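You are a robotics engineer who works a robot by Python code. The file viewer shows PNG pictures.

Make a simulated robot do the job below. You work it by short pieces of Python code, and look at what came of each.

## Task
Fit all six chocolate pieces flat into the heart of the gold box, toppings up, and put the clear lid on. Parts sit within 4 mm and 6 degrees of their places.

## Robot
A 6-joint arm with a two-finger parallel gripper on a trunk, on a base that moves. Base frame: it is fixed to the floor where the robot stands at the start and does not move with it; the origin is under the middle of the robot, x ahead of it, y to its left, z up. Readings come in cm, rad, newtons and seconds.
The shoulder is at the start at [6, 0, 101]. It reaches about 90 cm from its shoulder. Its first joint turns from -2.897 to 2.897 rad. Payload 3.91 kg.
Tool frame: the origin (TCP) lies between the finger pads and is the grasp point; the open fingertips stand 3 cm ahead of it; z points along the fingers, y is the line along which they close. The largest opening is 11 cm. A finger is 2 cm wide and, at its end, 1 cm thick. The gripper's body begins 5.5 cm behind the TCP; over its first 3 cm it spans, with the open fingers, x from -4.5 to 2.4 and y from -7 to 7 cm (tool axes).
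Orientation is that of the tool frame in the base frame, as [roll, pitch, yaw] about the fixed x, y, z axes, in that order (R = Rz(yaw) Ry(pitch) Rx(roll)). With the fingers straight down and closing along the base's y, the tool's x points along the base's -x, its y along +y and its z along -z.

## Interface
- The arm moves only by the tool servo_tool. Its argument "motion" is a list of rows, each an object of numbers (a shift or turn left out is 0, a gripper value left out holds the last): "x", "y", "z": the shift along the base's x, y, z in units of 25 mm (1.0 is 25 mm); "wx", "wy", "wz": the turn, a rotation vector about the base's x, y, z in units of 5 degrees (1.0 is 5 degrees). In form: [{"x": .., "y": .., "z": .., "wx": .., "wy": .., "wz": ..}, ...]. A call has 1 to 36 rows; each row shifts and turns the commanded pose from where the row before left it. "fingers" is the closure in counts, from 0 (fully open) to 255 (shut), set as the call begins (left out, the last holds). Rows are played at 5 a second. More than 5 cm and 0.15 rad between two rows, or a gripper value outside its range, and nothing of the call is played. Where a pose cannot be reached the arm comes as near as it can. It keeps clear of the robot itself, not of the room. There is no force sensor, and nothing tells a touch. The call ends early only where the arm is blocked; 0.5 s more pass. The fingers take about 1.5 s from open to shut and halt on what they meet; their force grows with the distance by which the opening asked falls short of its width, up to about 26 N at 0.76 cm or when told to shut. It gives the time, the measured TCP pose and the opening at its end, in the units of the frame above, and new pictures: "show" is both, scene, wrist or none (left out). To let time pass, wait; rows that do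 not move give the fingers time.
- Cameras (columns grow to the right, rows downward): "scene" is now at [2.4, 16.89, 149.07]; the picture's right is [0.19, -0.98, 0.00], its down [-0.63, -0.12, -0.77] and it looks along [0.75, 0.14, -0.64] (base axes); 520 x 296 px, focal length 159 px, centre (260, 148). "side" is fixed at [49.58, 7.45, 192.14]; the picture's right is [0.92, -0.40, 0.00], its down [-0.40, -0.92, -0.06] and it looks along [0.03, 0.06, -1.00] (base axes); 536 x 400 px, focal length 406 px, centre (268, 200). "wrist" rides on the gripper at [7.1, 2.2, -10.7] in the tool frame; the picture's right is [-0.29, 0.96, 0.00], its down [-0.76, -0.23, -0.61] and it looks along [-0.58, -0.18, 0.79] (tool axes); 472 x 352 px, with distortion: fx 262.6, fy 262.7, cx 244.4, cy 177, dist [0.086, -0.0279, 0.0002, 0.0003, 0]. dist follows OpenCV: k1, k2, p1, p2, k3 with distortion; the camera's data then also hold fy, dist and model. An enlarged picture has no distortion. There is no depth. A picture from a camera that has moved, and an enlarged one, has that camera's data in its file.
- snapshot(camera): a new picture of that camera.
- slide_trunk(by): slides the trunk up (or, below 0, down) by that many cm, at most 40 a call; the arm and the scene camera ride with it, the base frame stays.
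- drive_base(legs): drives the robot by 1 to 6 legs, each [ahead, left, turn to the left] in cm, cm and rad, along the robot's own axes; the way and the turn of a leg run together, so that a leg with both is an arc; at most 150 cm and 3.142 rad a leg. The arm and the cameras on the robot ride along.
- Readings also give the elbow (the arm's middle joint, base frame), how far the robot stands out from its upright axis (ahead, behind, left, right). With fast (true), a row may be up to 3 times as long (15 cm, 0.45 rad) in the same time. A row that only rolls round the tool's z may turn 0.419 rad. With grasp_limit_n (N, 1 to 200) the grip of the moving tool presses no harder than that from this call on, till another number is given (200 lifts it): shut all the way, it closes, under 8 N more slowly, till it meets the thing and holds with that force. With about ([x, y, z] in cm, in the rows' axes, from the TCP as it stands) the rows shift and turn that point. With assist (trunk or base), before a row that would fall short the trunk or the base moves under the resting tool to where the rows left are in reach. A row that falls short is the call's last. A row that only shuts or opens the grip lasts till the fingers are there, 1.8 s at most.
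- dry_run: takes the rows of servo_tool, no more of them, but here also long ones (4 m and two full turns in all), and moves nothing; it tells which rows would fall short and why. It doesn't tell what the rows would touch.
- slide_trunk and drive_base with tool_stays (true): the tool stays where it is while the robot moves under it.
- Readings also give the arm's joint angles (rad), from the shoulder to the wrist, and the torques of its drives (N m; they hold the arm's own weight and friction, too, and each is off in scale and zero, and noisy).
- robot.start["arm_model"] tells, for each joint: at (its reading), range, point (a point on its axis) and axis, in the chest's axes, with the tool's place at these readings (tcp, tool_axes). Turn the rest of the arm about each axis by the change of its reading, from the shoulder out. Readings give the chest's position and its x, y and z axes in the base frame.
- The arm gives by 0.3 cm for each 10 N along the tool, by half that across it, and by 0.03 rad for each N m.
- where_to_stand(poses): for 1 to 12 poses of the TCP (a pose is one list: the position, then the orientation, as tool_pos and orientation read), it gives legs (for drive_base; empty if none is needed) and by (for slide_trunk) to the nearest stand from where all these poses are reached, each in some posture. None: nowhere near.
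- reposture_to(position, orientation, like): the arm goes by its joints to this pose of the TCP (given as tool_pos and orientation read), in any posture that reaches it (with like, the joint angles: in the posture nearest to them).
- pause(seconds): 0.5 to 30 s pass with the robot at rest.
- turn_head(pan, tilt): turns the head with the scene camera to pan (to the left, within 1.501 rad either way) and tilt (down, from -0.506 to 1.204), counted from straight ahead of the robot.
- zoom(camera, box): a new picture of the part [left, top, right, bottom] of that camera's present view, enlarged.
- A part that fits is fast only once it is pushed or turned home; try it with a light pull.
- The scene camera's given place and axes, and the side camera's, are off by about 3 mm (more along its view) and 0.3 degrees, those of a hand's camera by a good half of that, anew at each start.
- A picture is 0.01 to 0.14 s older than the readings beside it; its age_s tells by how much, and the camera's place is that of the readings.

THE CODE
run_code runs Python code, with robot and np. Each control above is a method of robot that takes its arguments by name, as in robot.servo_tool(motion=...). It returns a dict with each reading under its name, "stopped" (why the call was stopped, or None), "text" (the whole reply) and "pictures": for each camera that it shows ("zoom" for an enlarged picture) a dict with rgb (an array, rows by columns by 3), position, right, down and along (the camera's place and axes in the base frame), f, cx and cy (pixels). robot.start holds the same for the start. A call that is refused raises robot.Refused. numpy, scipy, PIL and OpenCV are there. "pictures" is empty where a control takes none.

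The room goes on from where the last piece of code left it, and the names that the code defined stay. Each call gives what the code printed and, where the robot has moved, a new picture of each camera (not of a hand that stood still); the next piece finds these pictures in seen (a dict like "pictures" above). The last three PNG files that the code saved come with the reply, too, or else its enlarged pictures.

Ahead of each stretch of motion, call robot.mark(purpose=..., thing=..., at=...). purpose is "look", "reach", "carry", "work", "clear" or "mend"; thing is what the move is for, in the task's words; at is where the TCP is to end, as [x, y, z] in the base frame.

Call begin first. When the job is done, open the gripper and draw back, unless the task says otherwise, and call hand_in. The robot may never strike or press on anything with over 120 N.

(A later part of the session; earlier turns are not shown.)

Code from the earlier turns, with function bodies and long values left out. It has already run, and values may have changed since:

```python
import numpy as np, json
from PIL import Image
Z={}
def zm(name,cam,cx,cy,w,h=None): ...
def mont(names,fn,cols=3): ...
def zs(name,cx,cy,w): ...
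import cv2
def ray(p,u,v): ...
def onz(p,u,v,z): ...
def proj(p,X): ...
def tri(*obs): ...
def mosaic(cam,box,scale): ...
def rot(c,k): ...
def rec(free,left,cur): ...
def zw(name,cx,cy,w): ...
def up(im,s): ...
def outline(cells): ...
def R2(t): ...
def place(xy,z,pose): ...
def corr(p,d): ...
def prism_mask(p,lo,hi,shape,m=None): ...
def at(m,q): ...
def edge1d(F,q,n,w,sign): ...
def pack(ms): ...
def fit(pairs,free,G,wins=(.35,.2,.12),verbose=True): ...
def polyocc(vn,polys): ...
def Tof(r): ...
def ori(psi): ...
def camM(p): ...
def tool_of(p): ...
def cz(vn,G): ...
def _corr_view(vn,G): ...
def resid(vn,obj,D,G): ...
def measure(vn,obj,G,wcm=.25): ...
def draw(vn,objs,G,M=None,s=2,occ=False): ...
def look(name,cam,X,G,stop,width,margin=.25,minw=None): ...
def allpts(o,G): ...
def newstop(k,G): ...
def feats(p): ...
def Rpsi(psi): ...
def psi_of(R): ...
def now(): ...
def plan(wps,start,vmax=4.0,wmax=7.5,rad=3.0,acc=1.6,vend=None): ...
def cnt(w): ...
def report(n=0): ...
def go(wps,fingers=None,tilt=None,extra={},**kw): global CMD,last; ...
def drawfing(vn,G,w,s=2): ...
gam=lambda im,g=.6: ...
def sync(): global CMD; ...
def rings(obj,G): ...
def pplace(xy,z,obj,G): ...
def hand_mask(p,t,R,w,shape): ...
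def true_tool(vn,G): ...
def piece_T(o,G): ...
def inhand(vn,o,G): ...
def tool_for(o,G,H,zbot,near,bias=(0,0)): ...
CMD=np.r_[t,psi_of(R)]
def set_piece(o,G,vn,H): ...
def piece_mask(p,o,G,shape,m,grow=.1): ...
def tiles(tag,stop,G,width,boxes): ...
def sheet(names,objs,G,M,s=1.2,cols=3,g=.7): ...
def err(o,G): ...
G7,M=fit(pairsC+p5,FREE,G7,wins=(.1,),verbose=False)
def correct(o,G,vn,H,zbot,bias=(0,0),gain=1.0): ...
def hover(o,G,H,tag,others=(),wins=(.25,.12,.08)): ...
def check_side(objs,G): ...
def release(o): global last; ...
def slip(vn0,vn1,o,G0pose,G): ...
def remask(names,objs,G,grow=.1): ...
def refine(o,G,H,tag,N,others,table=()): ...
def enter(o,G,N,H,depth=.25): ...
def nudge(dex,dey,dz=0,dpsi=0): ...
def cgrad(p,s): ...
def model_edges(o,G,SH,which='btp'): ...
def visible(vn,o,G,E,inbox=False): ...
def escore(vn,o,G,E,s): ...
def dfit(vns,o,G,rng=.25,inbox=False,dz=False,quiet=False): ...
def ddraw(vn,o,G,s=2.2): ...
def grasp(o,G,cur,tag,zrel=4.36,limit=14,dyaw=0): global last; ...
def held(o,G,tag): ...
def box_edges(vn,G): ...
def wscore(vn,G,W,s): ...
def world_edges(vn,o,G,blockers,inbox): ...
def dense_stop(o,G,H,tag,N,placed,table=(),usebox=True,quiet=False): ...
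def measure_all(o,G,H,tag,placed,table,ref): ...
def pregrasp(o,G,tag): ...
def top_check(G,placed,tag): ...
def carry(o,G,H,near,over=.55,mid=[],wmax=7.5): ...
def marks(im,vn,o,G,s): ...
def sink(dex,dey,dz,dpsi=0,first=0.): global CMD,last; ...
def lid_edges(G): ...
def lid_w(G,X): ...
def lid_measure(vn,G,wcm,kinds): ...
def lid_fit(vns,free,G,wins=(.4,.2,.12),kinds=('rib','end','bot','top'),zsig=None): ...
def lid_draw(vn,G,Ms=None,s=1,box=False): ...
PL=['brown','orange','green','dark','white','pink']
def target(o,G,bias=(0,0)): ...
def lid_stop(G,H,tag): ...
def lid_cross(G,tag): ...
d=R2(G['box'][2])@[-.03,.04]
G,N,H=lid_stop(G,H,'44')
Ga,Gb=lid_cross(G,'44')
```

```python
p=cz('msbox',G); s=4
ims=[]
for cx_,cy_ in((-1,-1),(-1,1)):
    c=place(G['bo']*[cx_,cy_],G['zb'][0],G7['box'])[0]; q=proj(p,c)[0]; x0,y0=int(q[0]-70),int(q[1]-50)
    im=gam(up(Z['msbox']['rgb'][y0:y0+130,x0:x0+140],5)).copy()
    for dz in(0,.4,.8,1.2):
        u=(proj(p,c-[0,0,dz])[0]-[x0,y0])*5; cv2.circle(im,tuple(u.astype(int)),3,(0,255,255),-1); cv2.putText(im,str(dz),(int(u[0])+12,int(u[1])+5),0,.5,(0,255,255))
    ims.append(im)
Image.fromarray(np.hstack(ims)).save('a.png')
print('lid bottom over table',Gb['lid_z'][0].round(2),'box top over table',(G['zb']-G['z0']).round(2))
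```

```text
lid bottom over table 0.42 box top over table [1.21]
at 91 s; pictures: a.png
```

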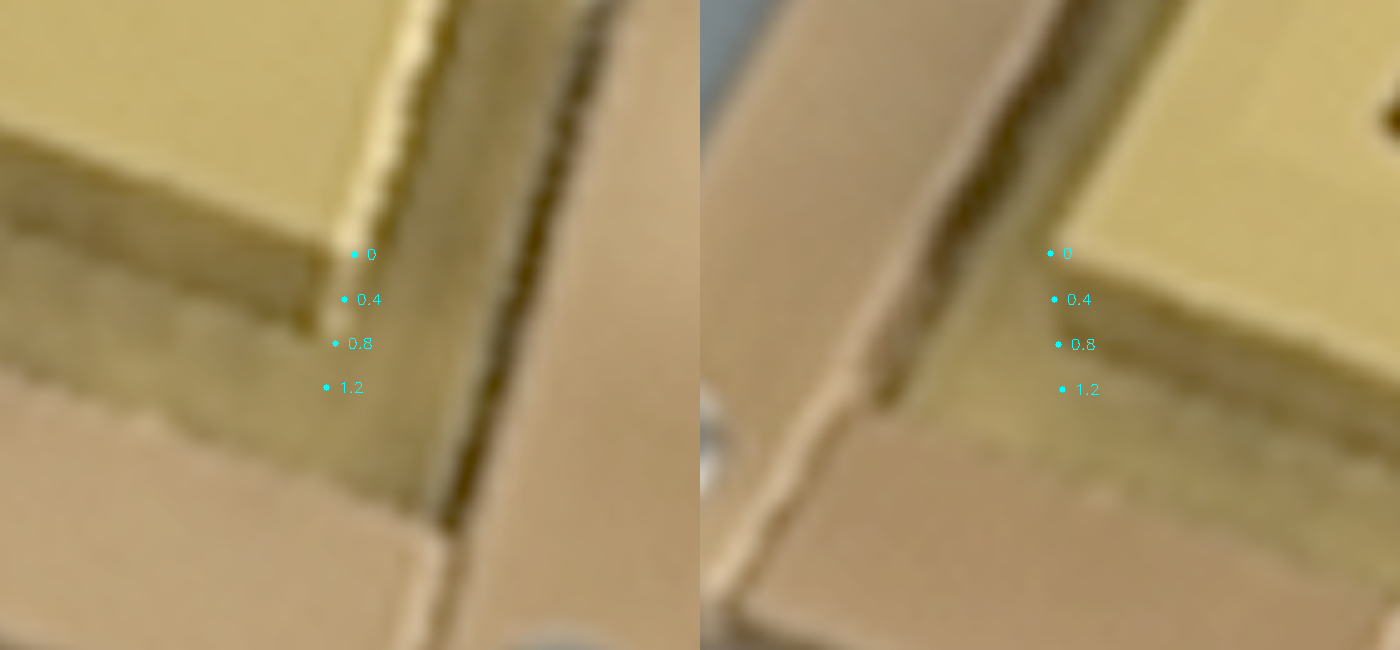

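```python
robot.mark(purpose='clear',thing='clear lid',at=[50.0,2.0,106.0])
go([CMD+[0,0,.27,0]])
last=robot.servo_tool(motion=[dict(x=0)],fingers=cnt(7.0)); report()
go([[CMD[0],CMD[1],102,CMD[3]],[50,2,106,CMD[3]]],rad=4,fingers=0)
Ga,Gb=lid_cross(G,'45')
Image.fromarray(Z['k45']['rgb']).save('b.png'); Image.fromarray(Z['s45']['rgb']).save('c.png')
p=zm('k_h','side',255,184,106); p['cam']='side'; p['stop']='k1'; p['occ']=np.zeros(p['rgb'].shape[:2],np.uint8)
Gf=G
for o in PL:
    Gf=dfit(['k_h'],o,Gf,rng=.1,inbox=True,quiet=True); print(o,err(o,Gf)[:52])
```

```text
rows 1 stopped None t 91.2 width 3.06 | cmd [50.   19.14 91.85 77.83] | cam-tool [50.18 19.07 91.73] 77.9 zaxis [-0.0066 -0.0035] | read [50.04, 19.34, 91.79] [3.137, -0.006, -1.784] q [-0.061, 0.374, 0.0, 1.883, -0.007, 0.888, -1.513] tq [0.94, -12.21, 0.21, -3.5, 0.11, -0.08, -0.09]
rows 0 stopped None t 92.2 width 6.97 | cmd [50.   19.14 91.85 77.83] | cam-tool [50.18 19.12 91.74] 77.81 zaxis [-0.0047  0.0036] | read [50.09, 19.24, 91.83] [3.136, 0.003, -1.784] q [-0.058, 0.377, 0.0, 1.881, 0.003, 0.887, -1.524] tq [0.31, -14.1, -0.48, -3.61, 0.07, 0.08, 0.0]
rows 9 stopped None t 95.0 width 10.96 | cmd [ 50.     2.   106.    77.83] | cam-tool [ 50.05   1.95 105.95] 77.89 zaxis [0.002  0.0037] | read [50.09, 1.93, 105.91] [-3.139, 0.003, -1.782] q [0.372, 0.325, 0.0, 1.459, 0.005, 1.356, -1.951] tq [0.07, -14.57, -0.39, -4.93, 0.04, 0.02, 0.03]
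[('k45', 138, 0.004)]
lid [ 50.091  19.284 -12.163]
 side: off in box axes [0.067 0.03 ] cm, yaw 0.03 deg, bottom over rim -0.80, over floor 0.07, tilt [0.21 0.17] deg
[('k45', 138, 0.006), ('s45', 140, 0.007)]
lid [ 50.105  19.283 -12.176]
lid_z [0.428 0.001 0.   ]
 both: off in box axes [0.082 0.032] cm, yaw 0.01 deg, bottom over rim -0.79, over floor 0.08, tilt [0.04 0.02] deg
brown off in box axes [-0.248  0.037] cm, yaw 0.56 deg, bo
orange off in box axes [-0.151  0.041] cm, yaw -0.56 deg, b
green off in box axes [-0.084  0.027] cm, yaw 0.31 deg, bo
dark off in box axes [ 0.027 -0.081] cm, yaw -0.03 deg, b
white off in box axes [-0.099  0.071] cm, yaw -0.14 deg, b
pink off in box axes [0.056 0.004] cm, yaw -0.04 deg, bot
at 95 s; pictures: scene, wrist, side, b.png, c.png
```

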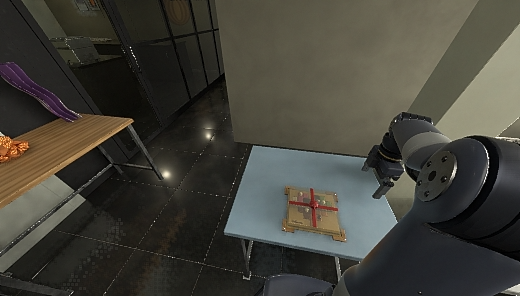

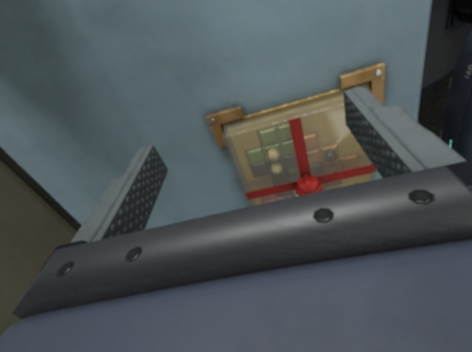

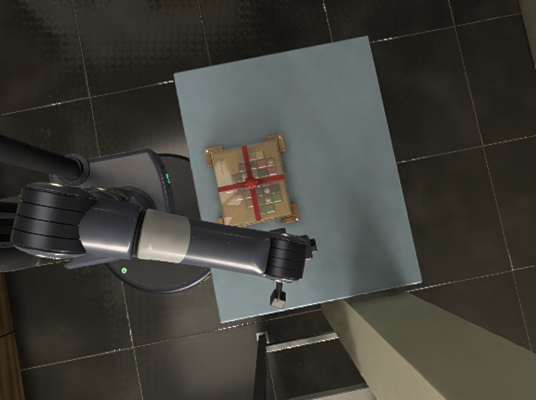

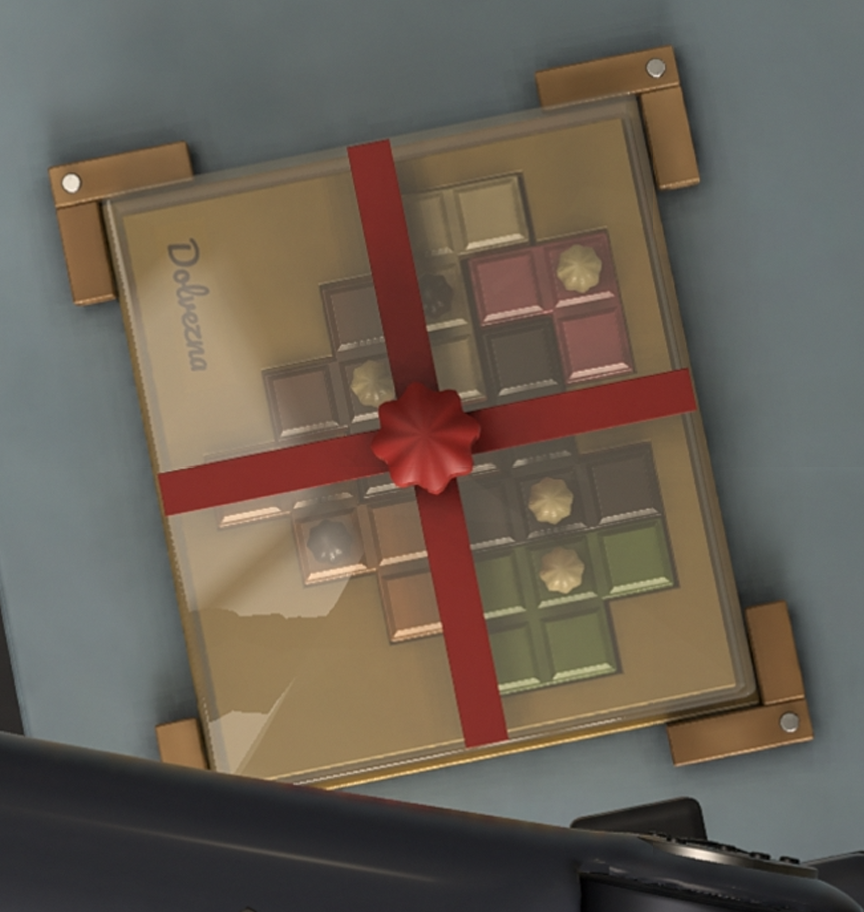

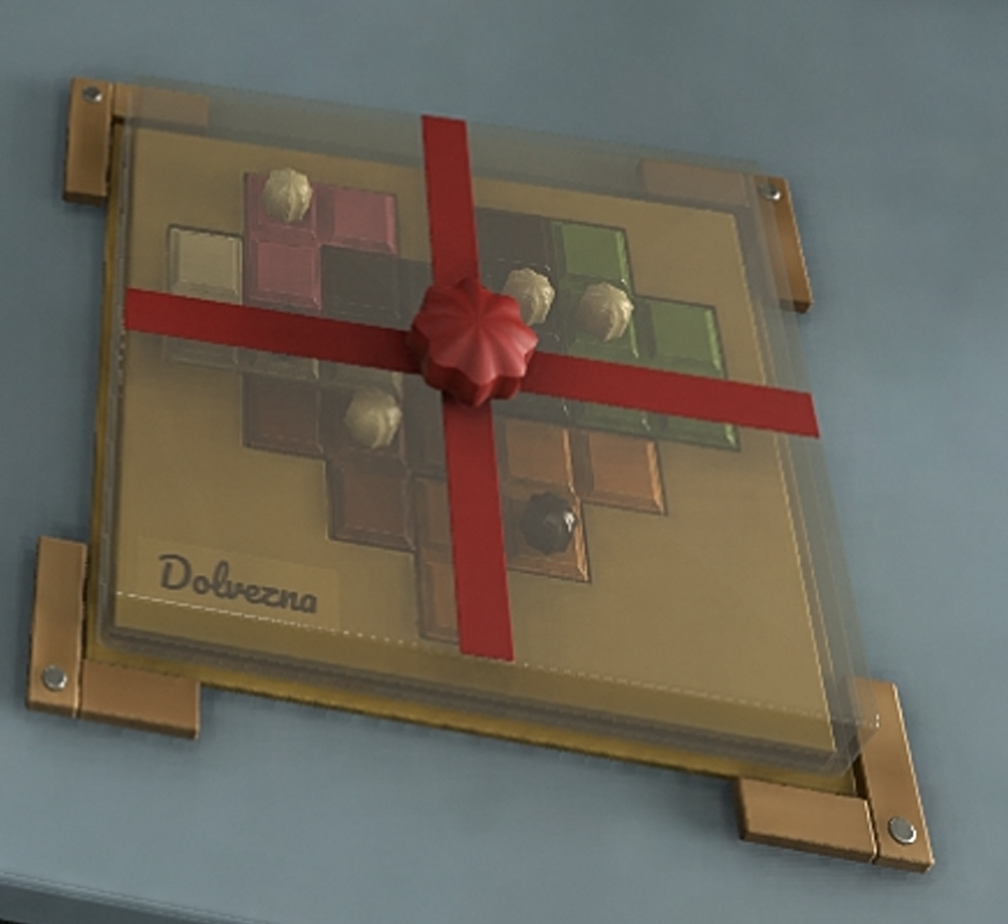

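Request:
hand_in()

```text
Handed in.
```

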